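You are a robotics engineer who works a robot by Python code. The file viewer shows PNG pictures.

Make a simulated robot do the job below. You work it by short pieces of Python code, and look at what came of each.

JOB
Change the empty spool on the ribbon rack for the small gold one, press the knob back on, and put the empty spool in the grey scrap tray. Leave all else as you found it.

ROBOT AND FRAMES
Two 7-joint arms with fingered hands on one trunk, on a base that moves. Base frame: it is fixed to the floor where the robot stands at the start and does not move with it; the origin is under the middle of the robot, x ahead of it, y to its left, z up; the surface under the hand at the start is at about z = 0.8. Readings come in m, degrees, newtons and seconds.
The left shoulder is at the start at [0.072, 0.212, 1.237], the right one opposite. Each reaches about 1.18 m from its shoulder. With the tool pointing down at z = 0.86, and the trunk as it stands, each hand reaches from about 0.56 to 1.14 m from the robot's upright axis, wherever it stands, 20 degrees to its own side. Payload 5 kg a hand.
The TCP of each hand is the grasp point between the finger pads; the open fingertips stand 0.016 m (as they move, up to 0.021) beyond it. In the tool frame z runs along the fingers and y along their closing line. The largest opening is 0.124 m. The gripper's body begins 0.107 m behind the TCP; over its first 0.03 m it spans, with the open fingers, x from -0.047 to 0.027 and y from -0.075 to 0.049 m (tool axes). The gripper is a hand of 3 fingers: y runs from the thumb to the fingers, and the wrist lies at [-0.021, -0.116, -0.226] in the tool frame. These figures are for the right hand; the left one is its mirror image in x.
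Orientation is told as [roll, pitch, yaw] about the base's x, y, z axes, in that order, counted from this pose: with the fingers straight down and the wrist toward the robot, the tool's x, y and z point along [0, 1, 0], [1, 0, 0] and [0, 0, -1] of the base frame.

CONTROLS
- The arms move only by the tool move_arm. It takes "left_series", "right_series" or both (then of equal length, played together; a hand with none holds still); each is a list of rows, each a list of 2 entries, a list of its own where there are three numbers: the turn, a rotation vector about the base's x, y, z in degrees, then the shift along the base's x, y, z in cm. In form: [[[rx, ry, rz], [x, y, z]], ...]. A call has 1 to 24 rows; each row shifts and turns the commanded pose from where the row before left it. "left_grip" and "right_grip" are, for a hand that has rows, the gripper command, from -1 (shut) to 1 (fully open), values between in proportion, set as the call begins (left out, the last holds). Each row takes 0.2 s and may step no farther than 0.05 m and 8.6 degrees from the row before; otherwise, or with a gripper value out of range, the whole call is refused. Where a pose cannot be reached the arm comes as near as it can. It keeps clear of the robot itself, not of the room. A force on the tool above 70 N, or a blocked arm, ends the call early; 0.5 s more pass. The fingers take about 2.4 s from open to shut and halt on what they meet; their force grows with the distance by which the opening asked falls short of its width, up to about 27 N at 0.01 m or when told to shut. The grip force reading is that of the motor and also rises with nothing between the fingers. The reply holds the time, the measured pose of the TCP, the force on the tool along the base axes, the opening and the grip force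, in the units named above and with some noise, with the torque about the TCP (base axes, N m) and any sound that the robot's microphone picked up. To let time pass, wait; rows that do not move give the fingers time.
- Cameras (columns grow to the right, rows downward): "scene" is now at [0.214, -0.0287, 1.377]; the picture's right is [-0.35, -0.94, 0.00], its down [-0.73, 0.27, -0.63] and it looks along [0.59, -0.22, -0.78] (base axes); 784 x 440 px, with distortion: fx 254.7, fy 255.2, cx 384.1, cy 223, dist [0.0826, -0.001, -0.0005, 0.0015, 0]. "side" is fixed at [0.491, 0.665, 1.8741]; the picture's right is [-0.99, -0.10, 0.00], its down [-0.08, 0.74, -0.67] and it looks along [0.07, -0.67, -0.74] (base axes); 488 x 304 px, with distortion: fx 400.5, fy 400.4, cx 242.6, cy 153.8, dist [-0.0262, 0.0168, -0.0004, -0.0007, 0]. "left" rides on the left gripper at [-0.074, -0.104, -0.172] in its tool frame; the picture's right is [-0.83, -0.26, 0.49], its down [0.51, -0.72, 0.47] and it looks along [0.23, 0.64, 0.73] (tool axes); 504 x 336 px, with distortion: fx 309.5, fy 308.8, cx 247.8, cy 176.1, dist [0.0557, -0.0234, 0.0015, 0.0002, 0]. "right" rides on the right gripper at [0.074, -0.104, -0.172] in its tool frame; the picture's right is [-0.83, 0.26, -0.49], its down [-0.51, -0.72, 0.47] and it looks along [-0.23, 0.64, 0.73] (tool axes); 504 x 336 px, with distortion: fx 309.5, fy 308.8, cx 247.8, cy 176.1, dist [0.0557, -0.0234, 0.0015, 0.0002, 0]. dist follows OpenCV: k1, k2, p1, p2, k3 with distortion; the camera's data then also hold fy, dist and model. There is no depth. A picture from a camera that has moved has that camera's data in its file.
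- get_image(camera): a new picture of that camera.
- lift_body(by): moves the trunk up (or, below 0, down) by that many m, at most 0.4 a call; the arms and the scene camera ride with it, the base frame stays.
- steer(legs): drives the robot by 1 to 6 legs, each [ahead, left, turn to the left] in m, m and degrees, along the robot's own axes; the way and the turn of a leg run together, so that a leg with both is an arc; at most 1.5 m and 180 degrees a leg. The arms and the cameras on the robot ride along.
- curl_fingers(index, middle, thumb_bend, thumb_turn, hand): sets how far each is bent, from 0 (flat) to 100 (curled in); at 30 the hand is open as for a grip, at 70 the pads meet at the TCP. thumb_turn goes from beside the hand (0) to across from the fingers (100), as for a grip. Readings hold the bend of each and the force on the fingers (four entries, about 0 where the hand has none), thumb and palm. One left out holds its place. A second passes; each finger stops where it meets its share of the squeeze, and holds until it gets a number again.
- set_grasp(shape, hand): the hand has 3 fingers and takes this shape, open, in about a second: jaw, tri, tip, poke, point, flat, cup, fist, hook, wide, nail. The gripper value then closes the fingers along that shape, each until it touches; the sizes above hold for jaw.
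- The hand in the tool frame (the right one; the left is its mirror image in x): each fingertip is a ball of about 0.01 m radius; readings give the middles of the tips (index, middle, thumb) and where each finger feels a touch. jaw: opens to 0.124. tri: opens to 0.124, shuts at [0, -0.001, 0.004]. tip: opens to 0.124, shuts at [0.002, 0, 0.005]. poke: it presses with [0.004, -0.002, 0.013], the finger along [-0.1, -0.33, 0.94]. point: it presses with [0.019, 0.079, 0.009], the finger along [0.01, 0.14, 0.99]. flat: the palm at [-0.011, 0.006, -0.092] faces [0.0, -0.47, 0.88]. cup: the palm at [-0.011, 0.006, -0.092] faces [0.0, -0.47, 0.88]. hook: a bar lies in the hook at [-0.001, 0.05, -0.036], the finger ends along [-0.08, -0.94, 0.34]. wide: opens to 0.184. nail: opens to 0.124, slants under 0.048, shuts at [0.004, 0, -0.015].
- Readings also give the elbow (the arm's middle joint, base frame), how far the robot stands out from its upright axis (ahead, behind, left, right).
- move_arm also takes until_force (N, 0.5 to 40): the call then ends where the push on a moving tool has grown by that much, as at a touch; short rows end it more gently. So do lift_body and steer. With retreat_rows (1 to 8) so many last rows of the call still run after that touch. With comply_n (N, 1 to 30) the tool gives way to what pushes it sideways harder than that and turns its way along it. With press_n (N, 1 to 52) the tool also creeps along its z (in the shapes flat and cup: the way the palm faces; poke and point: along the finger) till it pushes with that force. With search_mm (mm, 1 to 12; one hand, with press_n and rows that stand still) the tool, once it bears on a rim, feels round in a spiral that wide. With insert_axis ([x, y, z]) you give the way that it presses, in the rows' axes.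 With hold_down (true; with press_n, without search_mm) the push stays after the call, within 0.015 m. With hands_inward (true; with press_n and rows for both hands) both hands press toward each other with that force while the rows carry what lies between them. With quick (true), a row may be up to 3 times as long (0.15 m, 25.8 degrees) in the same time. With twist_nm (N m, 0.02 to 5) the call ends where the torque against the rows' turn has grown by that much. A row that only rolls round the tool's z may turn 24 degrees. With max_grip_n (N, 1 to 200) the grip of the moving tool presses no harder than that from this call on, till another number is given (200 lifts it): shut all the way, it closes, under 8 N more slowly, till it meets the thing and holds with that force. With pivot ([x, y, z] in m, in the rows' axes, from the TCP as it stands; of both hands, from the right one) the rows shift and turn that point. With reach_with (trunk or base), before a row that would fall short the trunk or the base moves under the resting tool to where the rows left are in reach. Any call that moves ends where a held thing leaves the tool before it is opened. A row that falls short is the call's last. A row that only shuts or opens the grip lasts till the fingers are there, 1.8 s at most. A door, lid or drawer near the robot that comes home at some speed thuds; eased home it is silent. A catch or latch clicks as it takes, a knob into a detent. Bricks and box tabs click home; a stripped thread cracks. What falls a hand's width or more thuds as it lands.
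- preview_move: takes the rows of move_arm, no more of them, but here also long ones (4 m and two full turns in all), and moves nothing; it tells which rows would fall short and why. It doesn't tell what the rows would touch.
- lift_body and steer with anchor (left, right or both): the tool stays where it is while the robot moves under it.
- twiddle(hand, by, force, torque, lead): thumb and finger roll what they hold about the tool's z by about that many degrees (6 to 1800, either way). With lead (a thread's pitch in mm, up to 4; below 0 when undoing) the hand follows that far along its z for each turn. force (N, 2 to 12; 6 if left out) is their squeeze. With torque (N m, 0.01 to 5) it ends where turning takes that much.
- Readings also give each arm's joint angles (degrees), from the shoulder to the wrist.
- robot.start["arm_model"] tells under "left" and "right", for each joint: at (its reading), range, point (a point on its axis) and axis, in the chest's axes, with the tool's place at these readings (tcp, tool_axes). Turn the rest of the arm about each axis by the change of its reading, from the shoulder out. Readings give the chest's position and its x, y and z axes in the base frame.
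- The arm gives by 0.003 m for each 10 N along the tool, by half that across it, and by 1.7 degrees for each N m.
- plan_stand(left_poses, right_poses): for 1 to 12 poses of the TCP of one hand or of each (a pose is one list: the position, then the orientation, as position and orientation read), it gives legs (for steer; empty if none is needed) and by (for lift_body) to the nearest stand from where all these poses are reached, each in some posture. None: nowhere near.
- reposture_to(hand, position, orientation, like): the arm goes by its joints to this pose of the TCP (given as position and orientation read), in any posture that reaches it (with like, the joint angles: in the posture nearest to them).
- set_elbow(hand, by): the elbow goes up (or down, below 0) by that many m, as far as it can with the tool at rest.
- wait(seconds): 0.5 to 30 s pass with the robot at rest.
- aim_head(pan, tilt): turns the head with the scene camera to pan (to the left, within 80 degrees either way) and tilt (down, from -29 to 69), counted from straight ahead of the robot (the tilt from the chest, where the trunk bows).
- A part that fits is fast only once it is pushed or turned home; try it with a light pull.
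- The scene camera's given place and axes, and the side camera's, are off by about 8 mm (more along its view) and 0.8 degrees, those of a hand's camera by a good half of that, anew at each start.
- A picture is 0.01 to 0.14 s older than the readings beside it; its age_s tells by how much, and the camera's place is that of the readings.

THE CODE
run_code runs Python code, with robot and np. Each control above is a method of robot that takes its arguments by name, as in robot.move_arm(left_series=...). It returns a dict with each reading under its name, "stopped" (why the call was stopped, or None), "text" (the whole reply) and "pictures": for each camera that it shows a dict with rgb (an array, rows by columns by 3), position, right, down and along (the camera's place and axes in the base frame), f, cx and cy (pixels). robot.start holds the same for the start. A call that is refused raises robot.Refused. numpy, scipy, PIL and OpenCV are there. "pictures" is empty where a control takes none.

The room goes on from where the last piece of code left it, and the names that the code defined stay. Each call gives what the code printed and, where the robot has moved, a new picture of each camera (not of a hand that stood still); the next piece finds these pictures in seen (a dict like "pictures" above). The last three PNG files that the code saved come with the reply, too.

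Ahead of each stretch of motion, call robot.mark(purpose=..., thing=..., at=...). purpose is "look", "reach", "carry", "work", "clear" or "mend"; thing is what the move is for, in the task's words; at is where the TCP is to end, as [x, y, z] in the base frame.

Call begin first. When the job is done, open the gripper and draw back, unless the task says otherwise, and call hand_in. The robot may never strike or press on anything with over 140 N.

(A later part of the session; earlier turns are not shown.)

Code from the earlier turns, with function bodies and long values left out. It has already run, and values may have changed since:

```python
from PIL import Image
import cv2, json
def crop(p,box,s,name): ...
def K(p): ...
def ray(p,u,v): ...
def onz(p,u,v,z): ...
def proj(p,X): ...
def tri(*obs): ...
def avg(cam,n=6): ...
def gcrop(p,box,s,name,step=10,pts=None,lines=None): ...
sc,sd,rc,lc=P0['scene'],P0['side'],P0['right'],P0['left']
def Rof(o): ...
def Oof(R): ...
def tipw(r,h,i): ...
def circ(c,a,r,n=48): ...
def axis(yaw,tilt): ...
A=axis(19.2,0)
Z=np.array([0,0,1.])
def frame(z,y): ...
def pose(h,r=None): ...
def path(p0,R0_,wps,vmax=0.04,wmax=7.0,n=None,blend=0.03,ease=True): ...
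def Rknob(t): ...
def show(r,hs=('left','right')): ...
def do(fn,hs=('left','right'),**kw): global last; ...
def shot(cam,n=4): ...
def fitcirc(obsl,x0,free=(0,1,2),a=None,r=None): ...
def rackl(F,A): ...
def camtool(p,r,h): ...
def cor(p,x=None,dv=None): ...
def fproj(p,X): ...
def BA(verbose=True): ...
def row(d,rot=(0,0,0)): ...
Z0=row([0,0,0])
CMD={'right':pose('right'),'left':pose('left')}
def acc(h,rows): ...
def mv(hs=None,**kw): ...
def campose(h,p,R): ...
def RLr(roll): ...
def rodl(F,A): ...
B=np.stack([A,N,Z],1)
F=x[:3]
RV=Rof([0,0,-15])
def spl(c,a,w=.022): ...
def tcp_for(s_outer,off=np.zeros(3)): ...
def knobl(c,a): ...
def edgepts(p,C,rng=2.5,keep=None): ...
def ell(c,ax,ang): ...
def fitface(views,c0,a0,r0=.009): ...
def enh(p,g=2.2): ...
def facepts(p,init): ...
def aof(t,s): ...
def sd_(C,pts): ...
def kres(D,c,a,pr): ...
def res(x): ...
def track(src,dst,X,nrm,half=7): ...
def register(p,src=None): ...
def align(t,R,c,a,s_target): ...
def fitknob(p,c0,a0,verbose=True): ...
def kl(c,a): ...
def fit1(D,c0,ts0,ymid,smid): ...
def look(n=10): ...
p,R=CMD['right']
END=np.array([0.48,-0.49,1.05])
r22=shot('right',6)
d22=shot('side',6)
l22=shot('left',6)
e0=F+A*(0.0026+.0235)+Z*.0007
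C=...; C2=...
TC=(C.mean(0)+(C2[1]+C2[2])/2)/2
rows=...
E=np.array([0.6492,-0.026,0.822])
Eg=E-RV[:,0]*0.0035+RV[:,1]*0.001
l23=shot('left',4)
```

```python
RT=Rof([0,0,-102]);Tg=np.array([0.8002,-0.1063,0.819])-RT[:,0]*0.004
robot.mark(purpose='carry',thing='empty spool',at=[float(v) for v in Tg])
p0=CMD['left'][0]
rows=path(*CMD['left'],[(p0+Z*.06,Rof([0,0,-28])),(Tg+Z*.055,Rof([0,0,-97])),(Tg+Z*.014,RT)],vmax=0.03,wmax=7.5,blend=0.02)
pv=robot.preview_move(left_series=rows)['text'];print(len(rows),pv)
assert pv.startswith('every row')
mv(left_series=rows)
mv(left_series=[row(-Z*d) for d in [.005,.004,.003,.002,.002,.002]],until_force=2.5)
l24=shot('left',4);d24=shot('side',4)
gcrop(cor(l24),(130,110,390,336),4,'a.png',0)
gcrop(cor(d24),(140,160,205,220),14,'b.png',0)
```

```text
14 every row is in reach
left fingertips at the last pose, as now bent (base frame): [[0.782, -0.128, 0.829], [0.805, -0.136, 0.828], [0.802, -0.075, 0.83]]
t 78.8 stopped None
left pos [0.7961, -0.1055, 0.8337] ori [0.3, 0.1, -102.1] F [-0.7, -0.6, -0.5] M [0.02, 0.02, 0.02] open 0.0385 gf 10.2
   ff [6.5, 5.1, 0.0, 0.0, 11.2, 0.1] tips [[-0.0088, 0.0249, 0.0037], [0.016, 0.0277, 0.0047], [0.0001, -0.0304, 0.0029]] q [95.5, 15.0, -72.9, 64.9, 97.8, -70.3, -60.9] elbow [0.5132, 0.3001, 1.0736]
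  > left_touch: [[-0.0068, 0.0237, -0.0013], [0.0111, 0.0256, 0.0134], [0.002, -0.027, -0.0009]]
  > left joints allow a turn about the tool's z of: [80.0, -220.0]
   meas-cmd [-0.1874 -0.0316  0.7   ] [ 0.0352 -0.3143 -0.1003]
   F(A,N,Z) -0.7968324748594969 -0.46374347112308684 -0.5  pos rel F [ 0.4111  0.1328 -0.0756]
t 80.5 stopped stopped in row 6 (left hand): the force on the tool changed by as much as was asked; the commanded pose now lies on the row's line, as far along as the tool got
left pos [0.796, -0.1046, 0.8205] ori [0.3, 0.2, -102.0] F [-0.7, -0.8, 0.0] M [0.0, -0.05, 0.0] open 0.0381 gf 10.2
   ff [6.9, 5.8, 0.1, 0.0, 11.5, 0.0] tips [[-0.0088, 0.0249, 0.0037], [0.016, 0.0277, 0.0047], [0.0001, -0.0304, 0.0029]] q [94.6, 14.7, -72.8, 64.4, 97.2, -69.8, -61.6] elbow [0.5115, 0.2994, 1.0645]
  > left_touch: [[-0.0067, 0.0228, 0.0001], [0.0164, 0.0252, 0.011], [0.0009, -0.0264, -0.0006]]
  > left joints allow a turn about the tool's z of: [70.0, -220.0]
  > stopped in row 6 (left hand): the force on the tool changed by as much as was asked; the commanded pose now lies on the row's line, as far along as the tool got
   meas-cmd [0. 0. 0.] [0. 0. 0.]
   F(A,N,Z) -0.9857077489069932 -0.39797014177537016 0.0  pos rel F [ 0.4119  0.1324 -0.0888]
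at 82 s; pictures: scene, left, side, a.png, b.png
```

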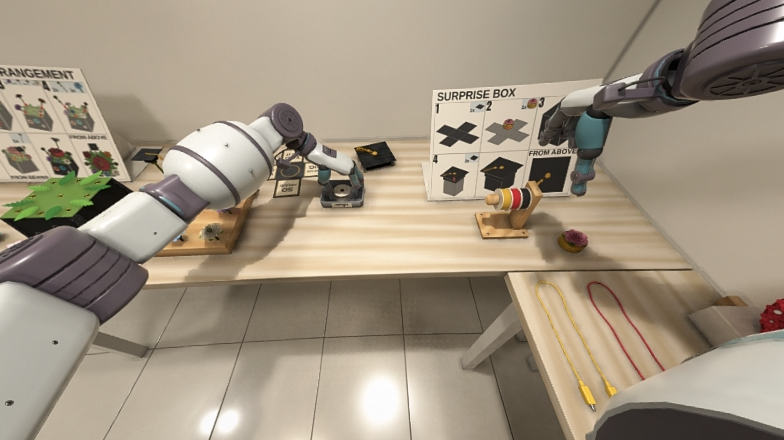

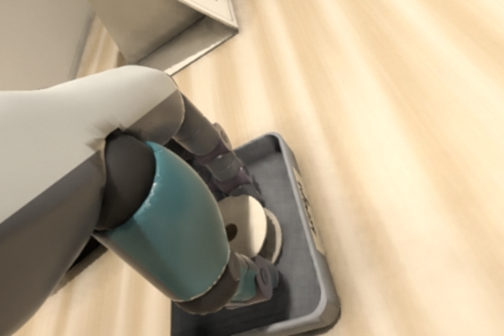

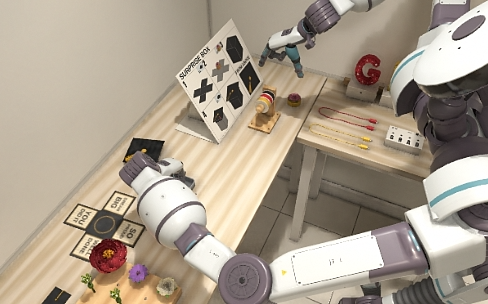

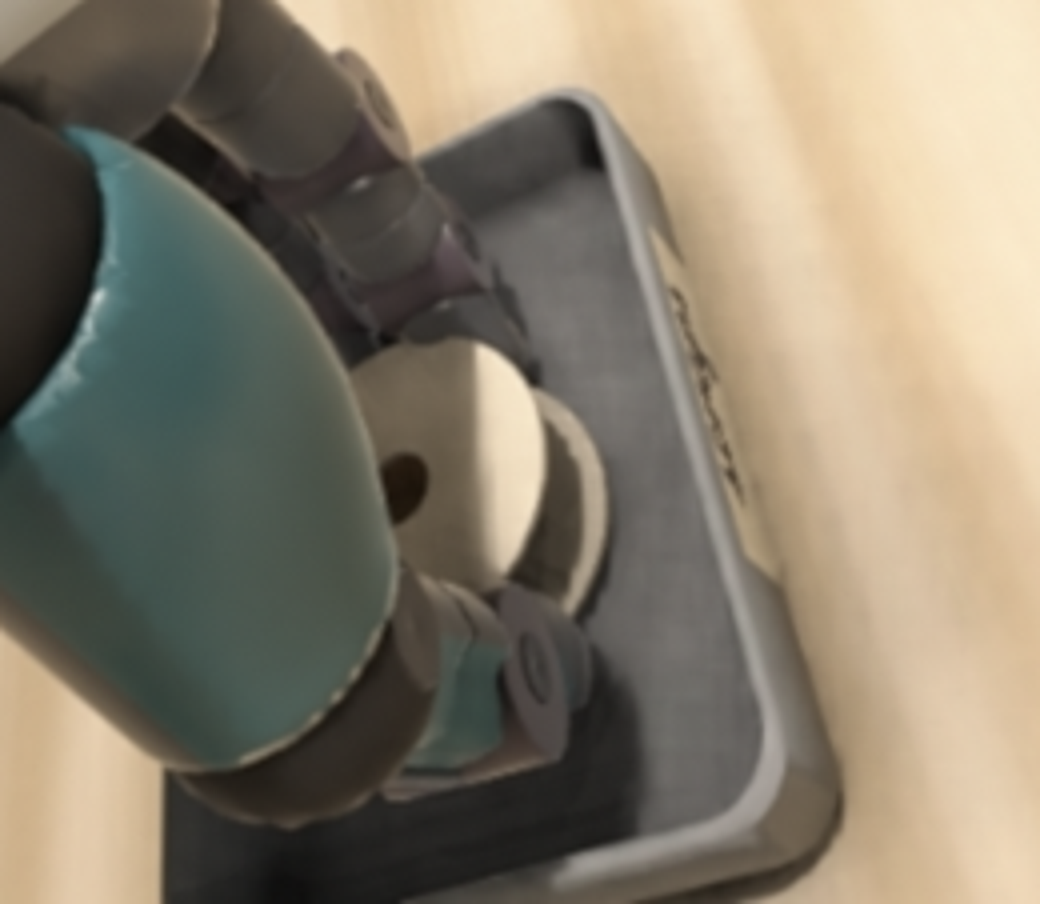

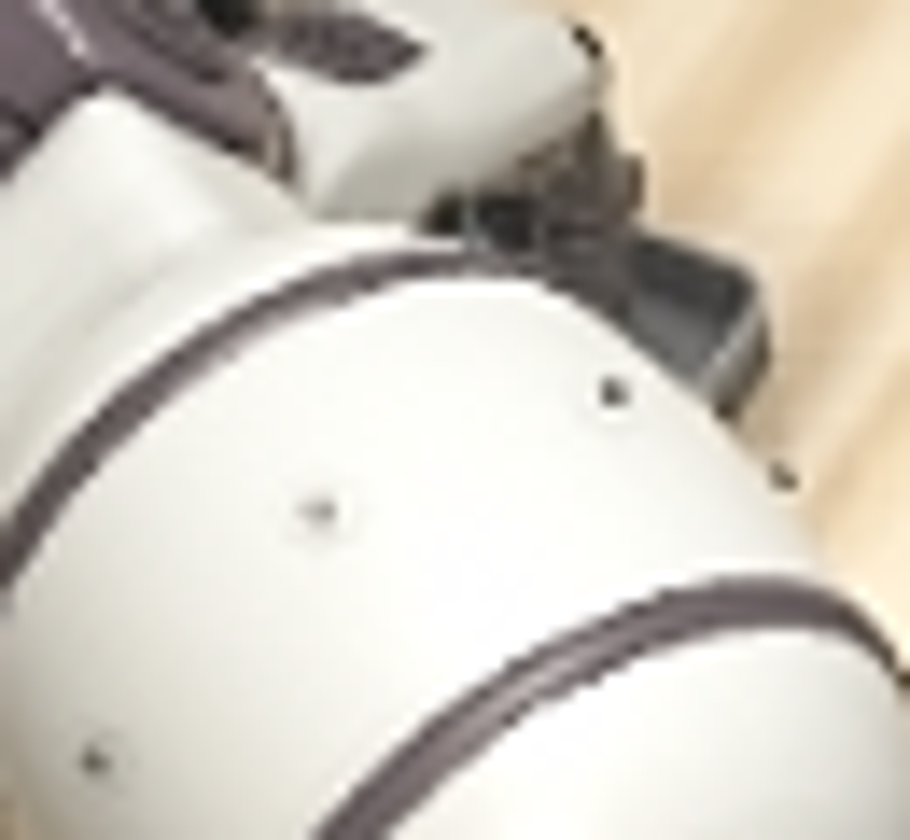

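```python
p,R=CMD['left'];ENDL=np.array([0.70,-0.03,1.02])
robot.mark(purpose='clear',thing='empty spool',at=[float(v) for v in ENDL])
mv(left_series=[Z0],left_grip=0.06)
mv(left_series=[row(Z*d) for d in [.008,.016,.022]])
rows=path(*CMD['left'],[(p+Z*.09,R),(ENDL,Rof([0,0,-80]))],vmax=0.035)
mv(left_series=rows,left_grip=1)
l25=shot('left',4);d25=shot('side',6);s25=shot('scene',6);r25=shot('right',6)
gcrop(s25,(300,160,600,270),5,'a.png',0)
gcrop(r25,(60,150,260,330),4,'b.png',0)
gcrop(s25,(0,0,784,440),2,'c.png',0)
```

```text
t 83.6 stopped None
left pos [0.796, -0.1045, 0.8206] ori [0.3, 0.2, -102.0] F [-1.1, -0.2, 1.7] M [0.04, -0.03, 0.06] open 0.0657 gf 0.1
   ff [0.0, 1.3, 0.0, 0.0, 1.0, 0.1] tips [[-0.0082, 0.044, 0.0046], [0.0158, 0.0416, 0.0055], [-0.0003, -0.0426, 0.0042]] q [94.6, 14.7, -72.9, 64.3, 97.2, -69.8, -61.6] elbow [0.5115, 0.2994, 1.0645]
  > left_touch: [-, [0.0143, 0.069, -0.0099], [0.0003, -0.0591, -0.0096]]
  > left joints allow a turn about the tool's z of: [70.0, -220.0]
   meas-cmd [0.  0.1 0.1] [0. 0. 0.]
   F(A,N,Z) 0.08903779205744884 -0.2004302162487845 0.63  pos rel F [ 0.412   0.1324 -0.0887]
t 84.7 stopped None
left pos [0.7965, -0.1033, 0.8646] ori [0.3, 0.2, -102.0] F [0.1, 0.1, -0.3] M [-0.02, 0.01, 0.0] open 0.0664 gf 0.0
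   ff [0.0, 0.1, 0.1, 0.1, 0.0, 0.0] tips [[-0.0077, 0.043, 0.0049], [0.015, 0.0436, 0.0059], [-0.0006, -0.0434, 0.004]] q [96.7, 15.5, -71.3, 66.7, 97.4, -72.3, -58.9] elbow [0.5145, 0.3066, 1.0827]
  > left joints allow a turn about the tool's z of: [110.0, -220.0]
   meas-cmd [ 0.5  1.3 -1.9] [0. 0. 0.]
   F(A,N,Z) 0.12732430169760645 0.06155097234988979 -0.3  pos rel F [ 0.4133  0.1325 -0.0447]
t 86.9 stopped None
left pos [0.7006, -0.0308, 1.0189] ori [-0.2, -0.1, -80.3] F [-0.4, -0.5, 0.1] M [-0.02, 0.0, -0.01] open 0.1155 gf 0.2
   ff [0.0, 0.0, 0.0, 0.0, 0.1, 0.0] tips [[-0.0096, 0.0711, 0.0039], [0.0167, 0.0722, 0.0043], [-0.0005, -0.0725, 0.0021]] q [102.8, 34.5, -69.5, 101.1, 91.4, -68.5, -17.8] elbow [0.476, 0.4533, 1.1433]
  > left joints allow a turn about the tool's z of: [160.0, -180.0]
   meas-cmd [ 0.6 -0.8 -1.1] [-0.1327  0.1799 -0.3002]
   F(A,N,Z) -0.6037348438141739 -0.21331722472570086 0.1  pos rel F [0.4502 0.018  0.1096]
at 90 s; pictures: scene, left, side, a.png, b.png, c.png
```

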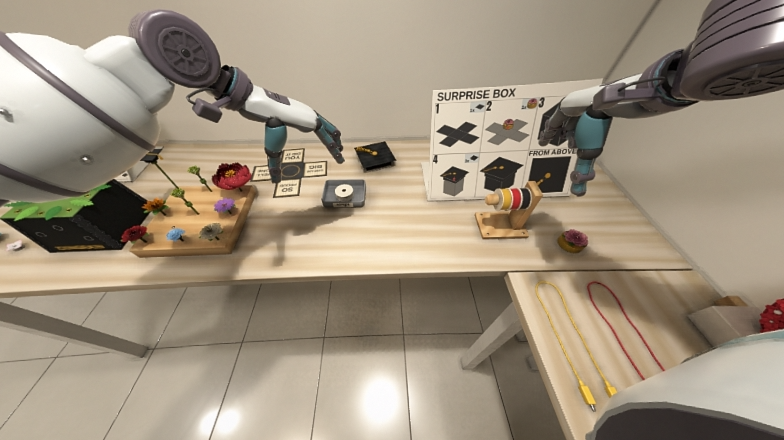

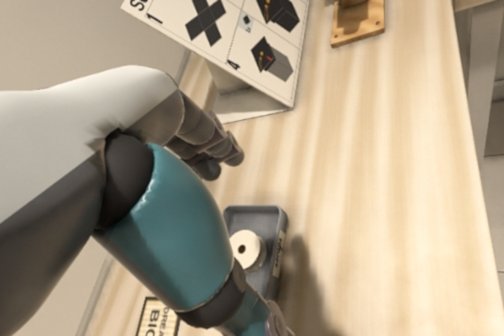

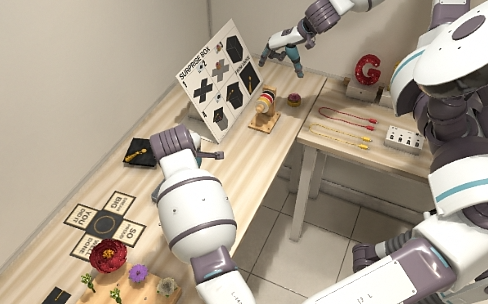

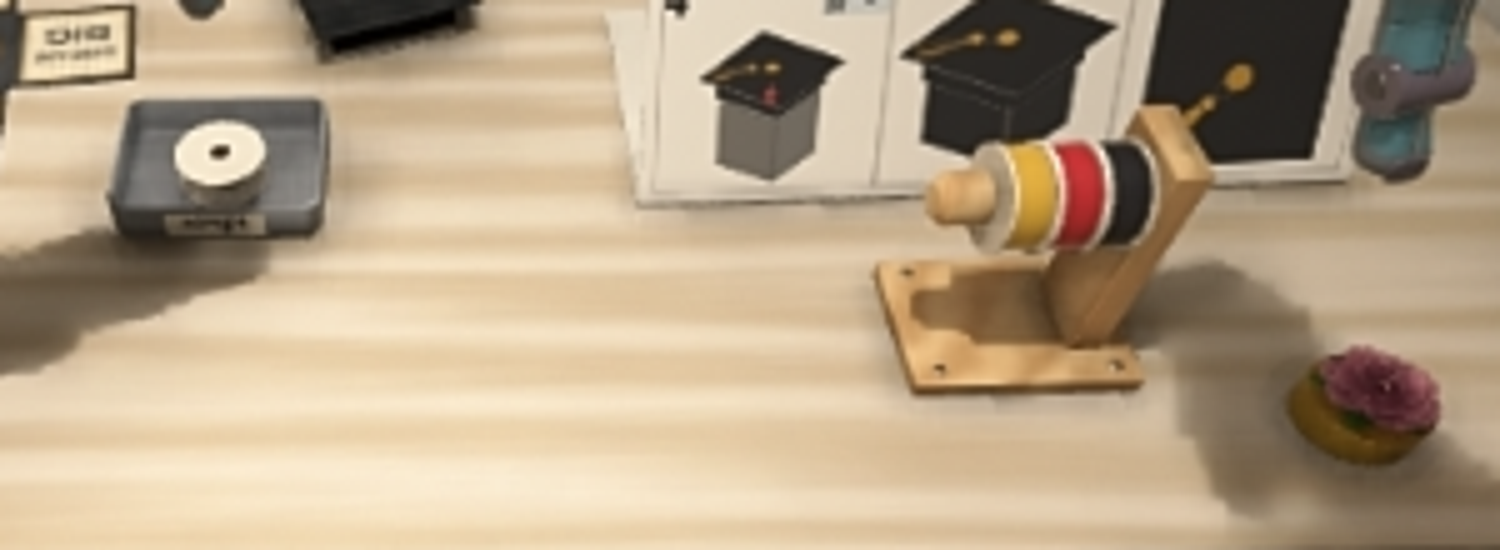

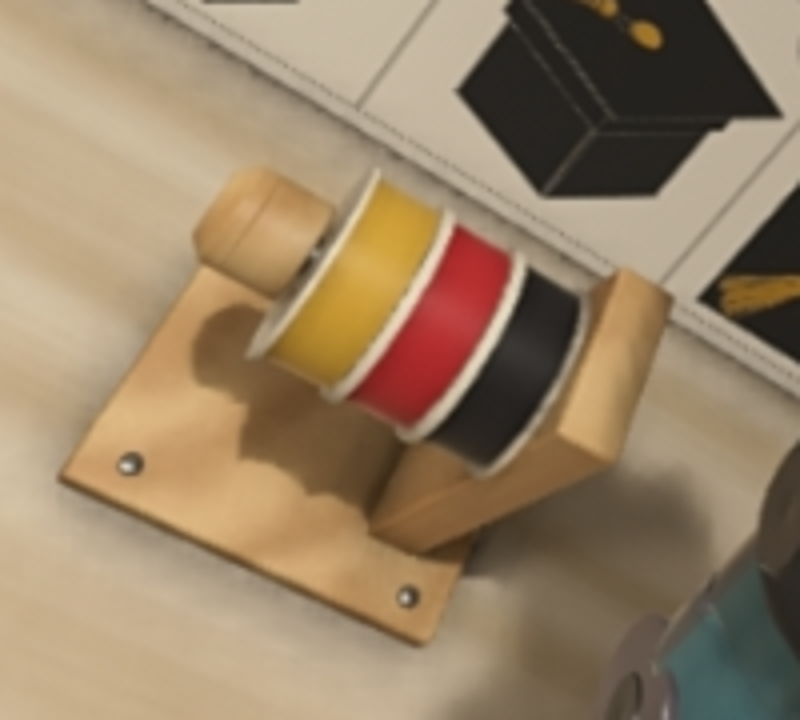

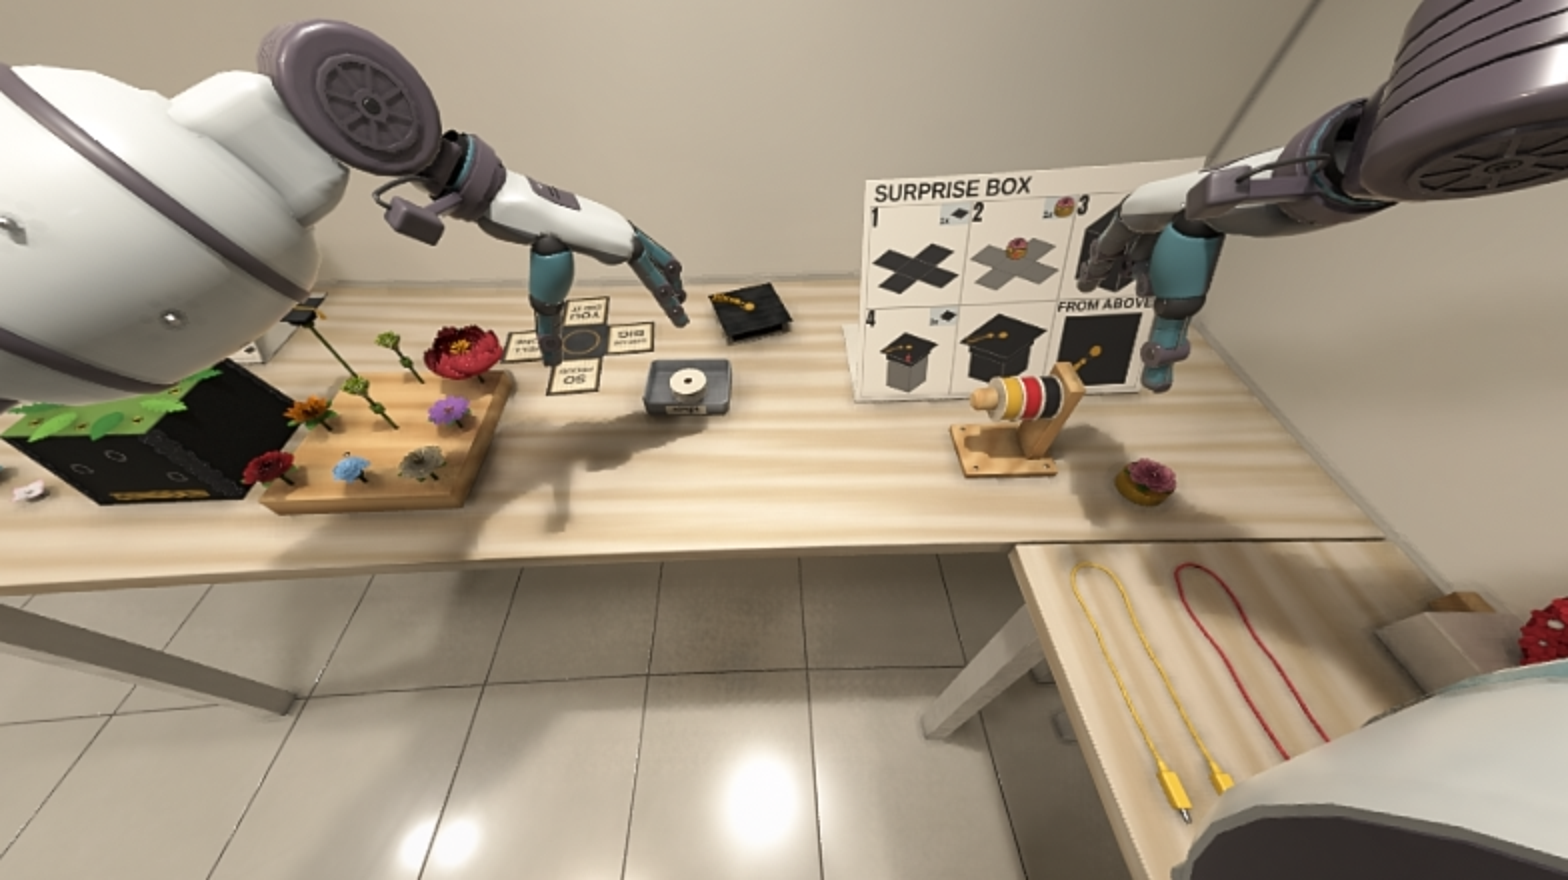

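```python
r26=shot('right',6);s26=shot('scene',6)
g=lambda p,b:cv2.cvtColor(p['rgb'],cv2.COLOR_RGB2GRAY).astype(np.float32)[b[1]:b[3],b[0]:b[2]]
def shift(p,q,b,m=6):
    up=lambda im:cv2.resize(im,None,fx=5,fy=5,interpolation=cv2.INTER_CUBIC)
    M=cv2.matchTemplate(up(g(q,(b[0]-m,b[1]-m,b[2]+m,b[3]+m))),up(g(p,b)),cv2.TM_CCOEFF_NORMED);j=np.unravel_index(M.argmax(),M.shape);return (np.array(j[::-1])-5*m)/5,round(float(M.max()),2)
print('knob',shift(r22,r26,(105,188,145,228)),'spools',shift(r22,r26,(135,195,205,262)),'screw',shift(r22,r26,(84,258,100,274)))
for n,b in {'tray front':(318,200,366,210),'cap':(350,138,398,174),'sign':(432,90,520,180),'flower':(555,226,590,254),'rack base':(474,215,530,240),'red flower':(212,162,252,192),'cables':(530,280,620,380)}.items(): print(n,shift(sc,s26,b))
```

```text
knob (array([0., 0.]), 1.0) spools (array([0., 0.]), 1.0) screw (array([0., 0.]), 1.0)
tray front (array([1.6, 0. ]), 0.76)
cap (array([ 0. , -0.2]), 0.99)
sign (array([ 0.2, -0.4]), 0.99)
flower (array([-3. ,  4.4]), 0.71)
rack base (array([ 0.2, -0.2]), 0.96)
red flower (array([-0.2, -0.2]), 0.91)
cables (array([0.4, 0. ]), 0.87)
at 94 s; pictures: none, as the robot has not moved
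```

```python
ims=[]
for p in (sc,s26):
    gcrop(p,(545,215,600,265),10,'t.png',10);ims.append(Image.open('t.png').copy())
W=Image.new('RGB',(1100,500));W.paste(ims[0],(0,0));W.paste(ims[1],(550,0));W.save('t.png')
```

```text
at 94 s; pictures: t.png
```

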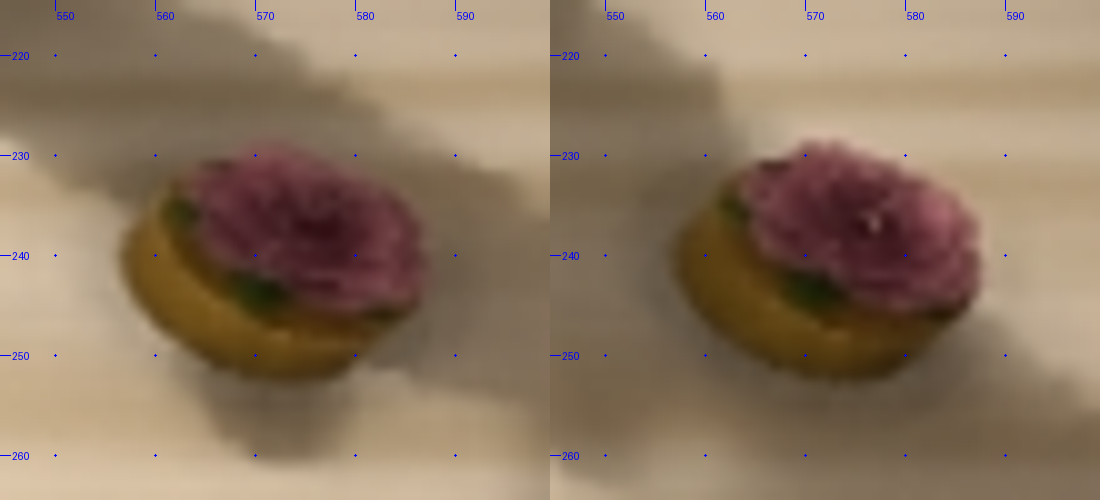

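Request:
hand_in()

```text
Handed in.
```

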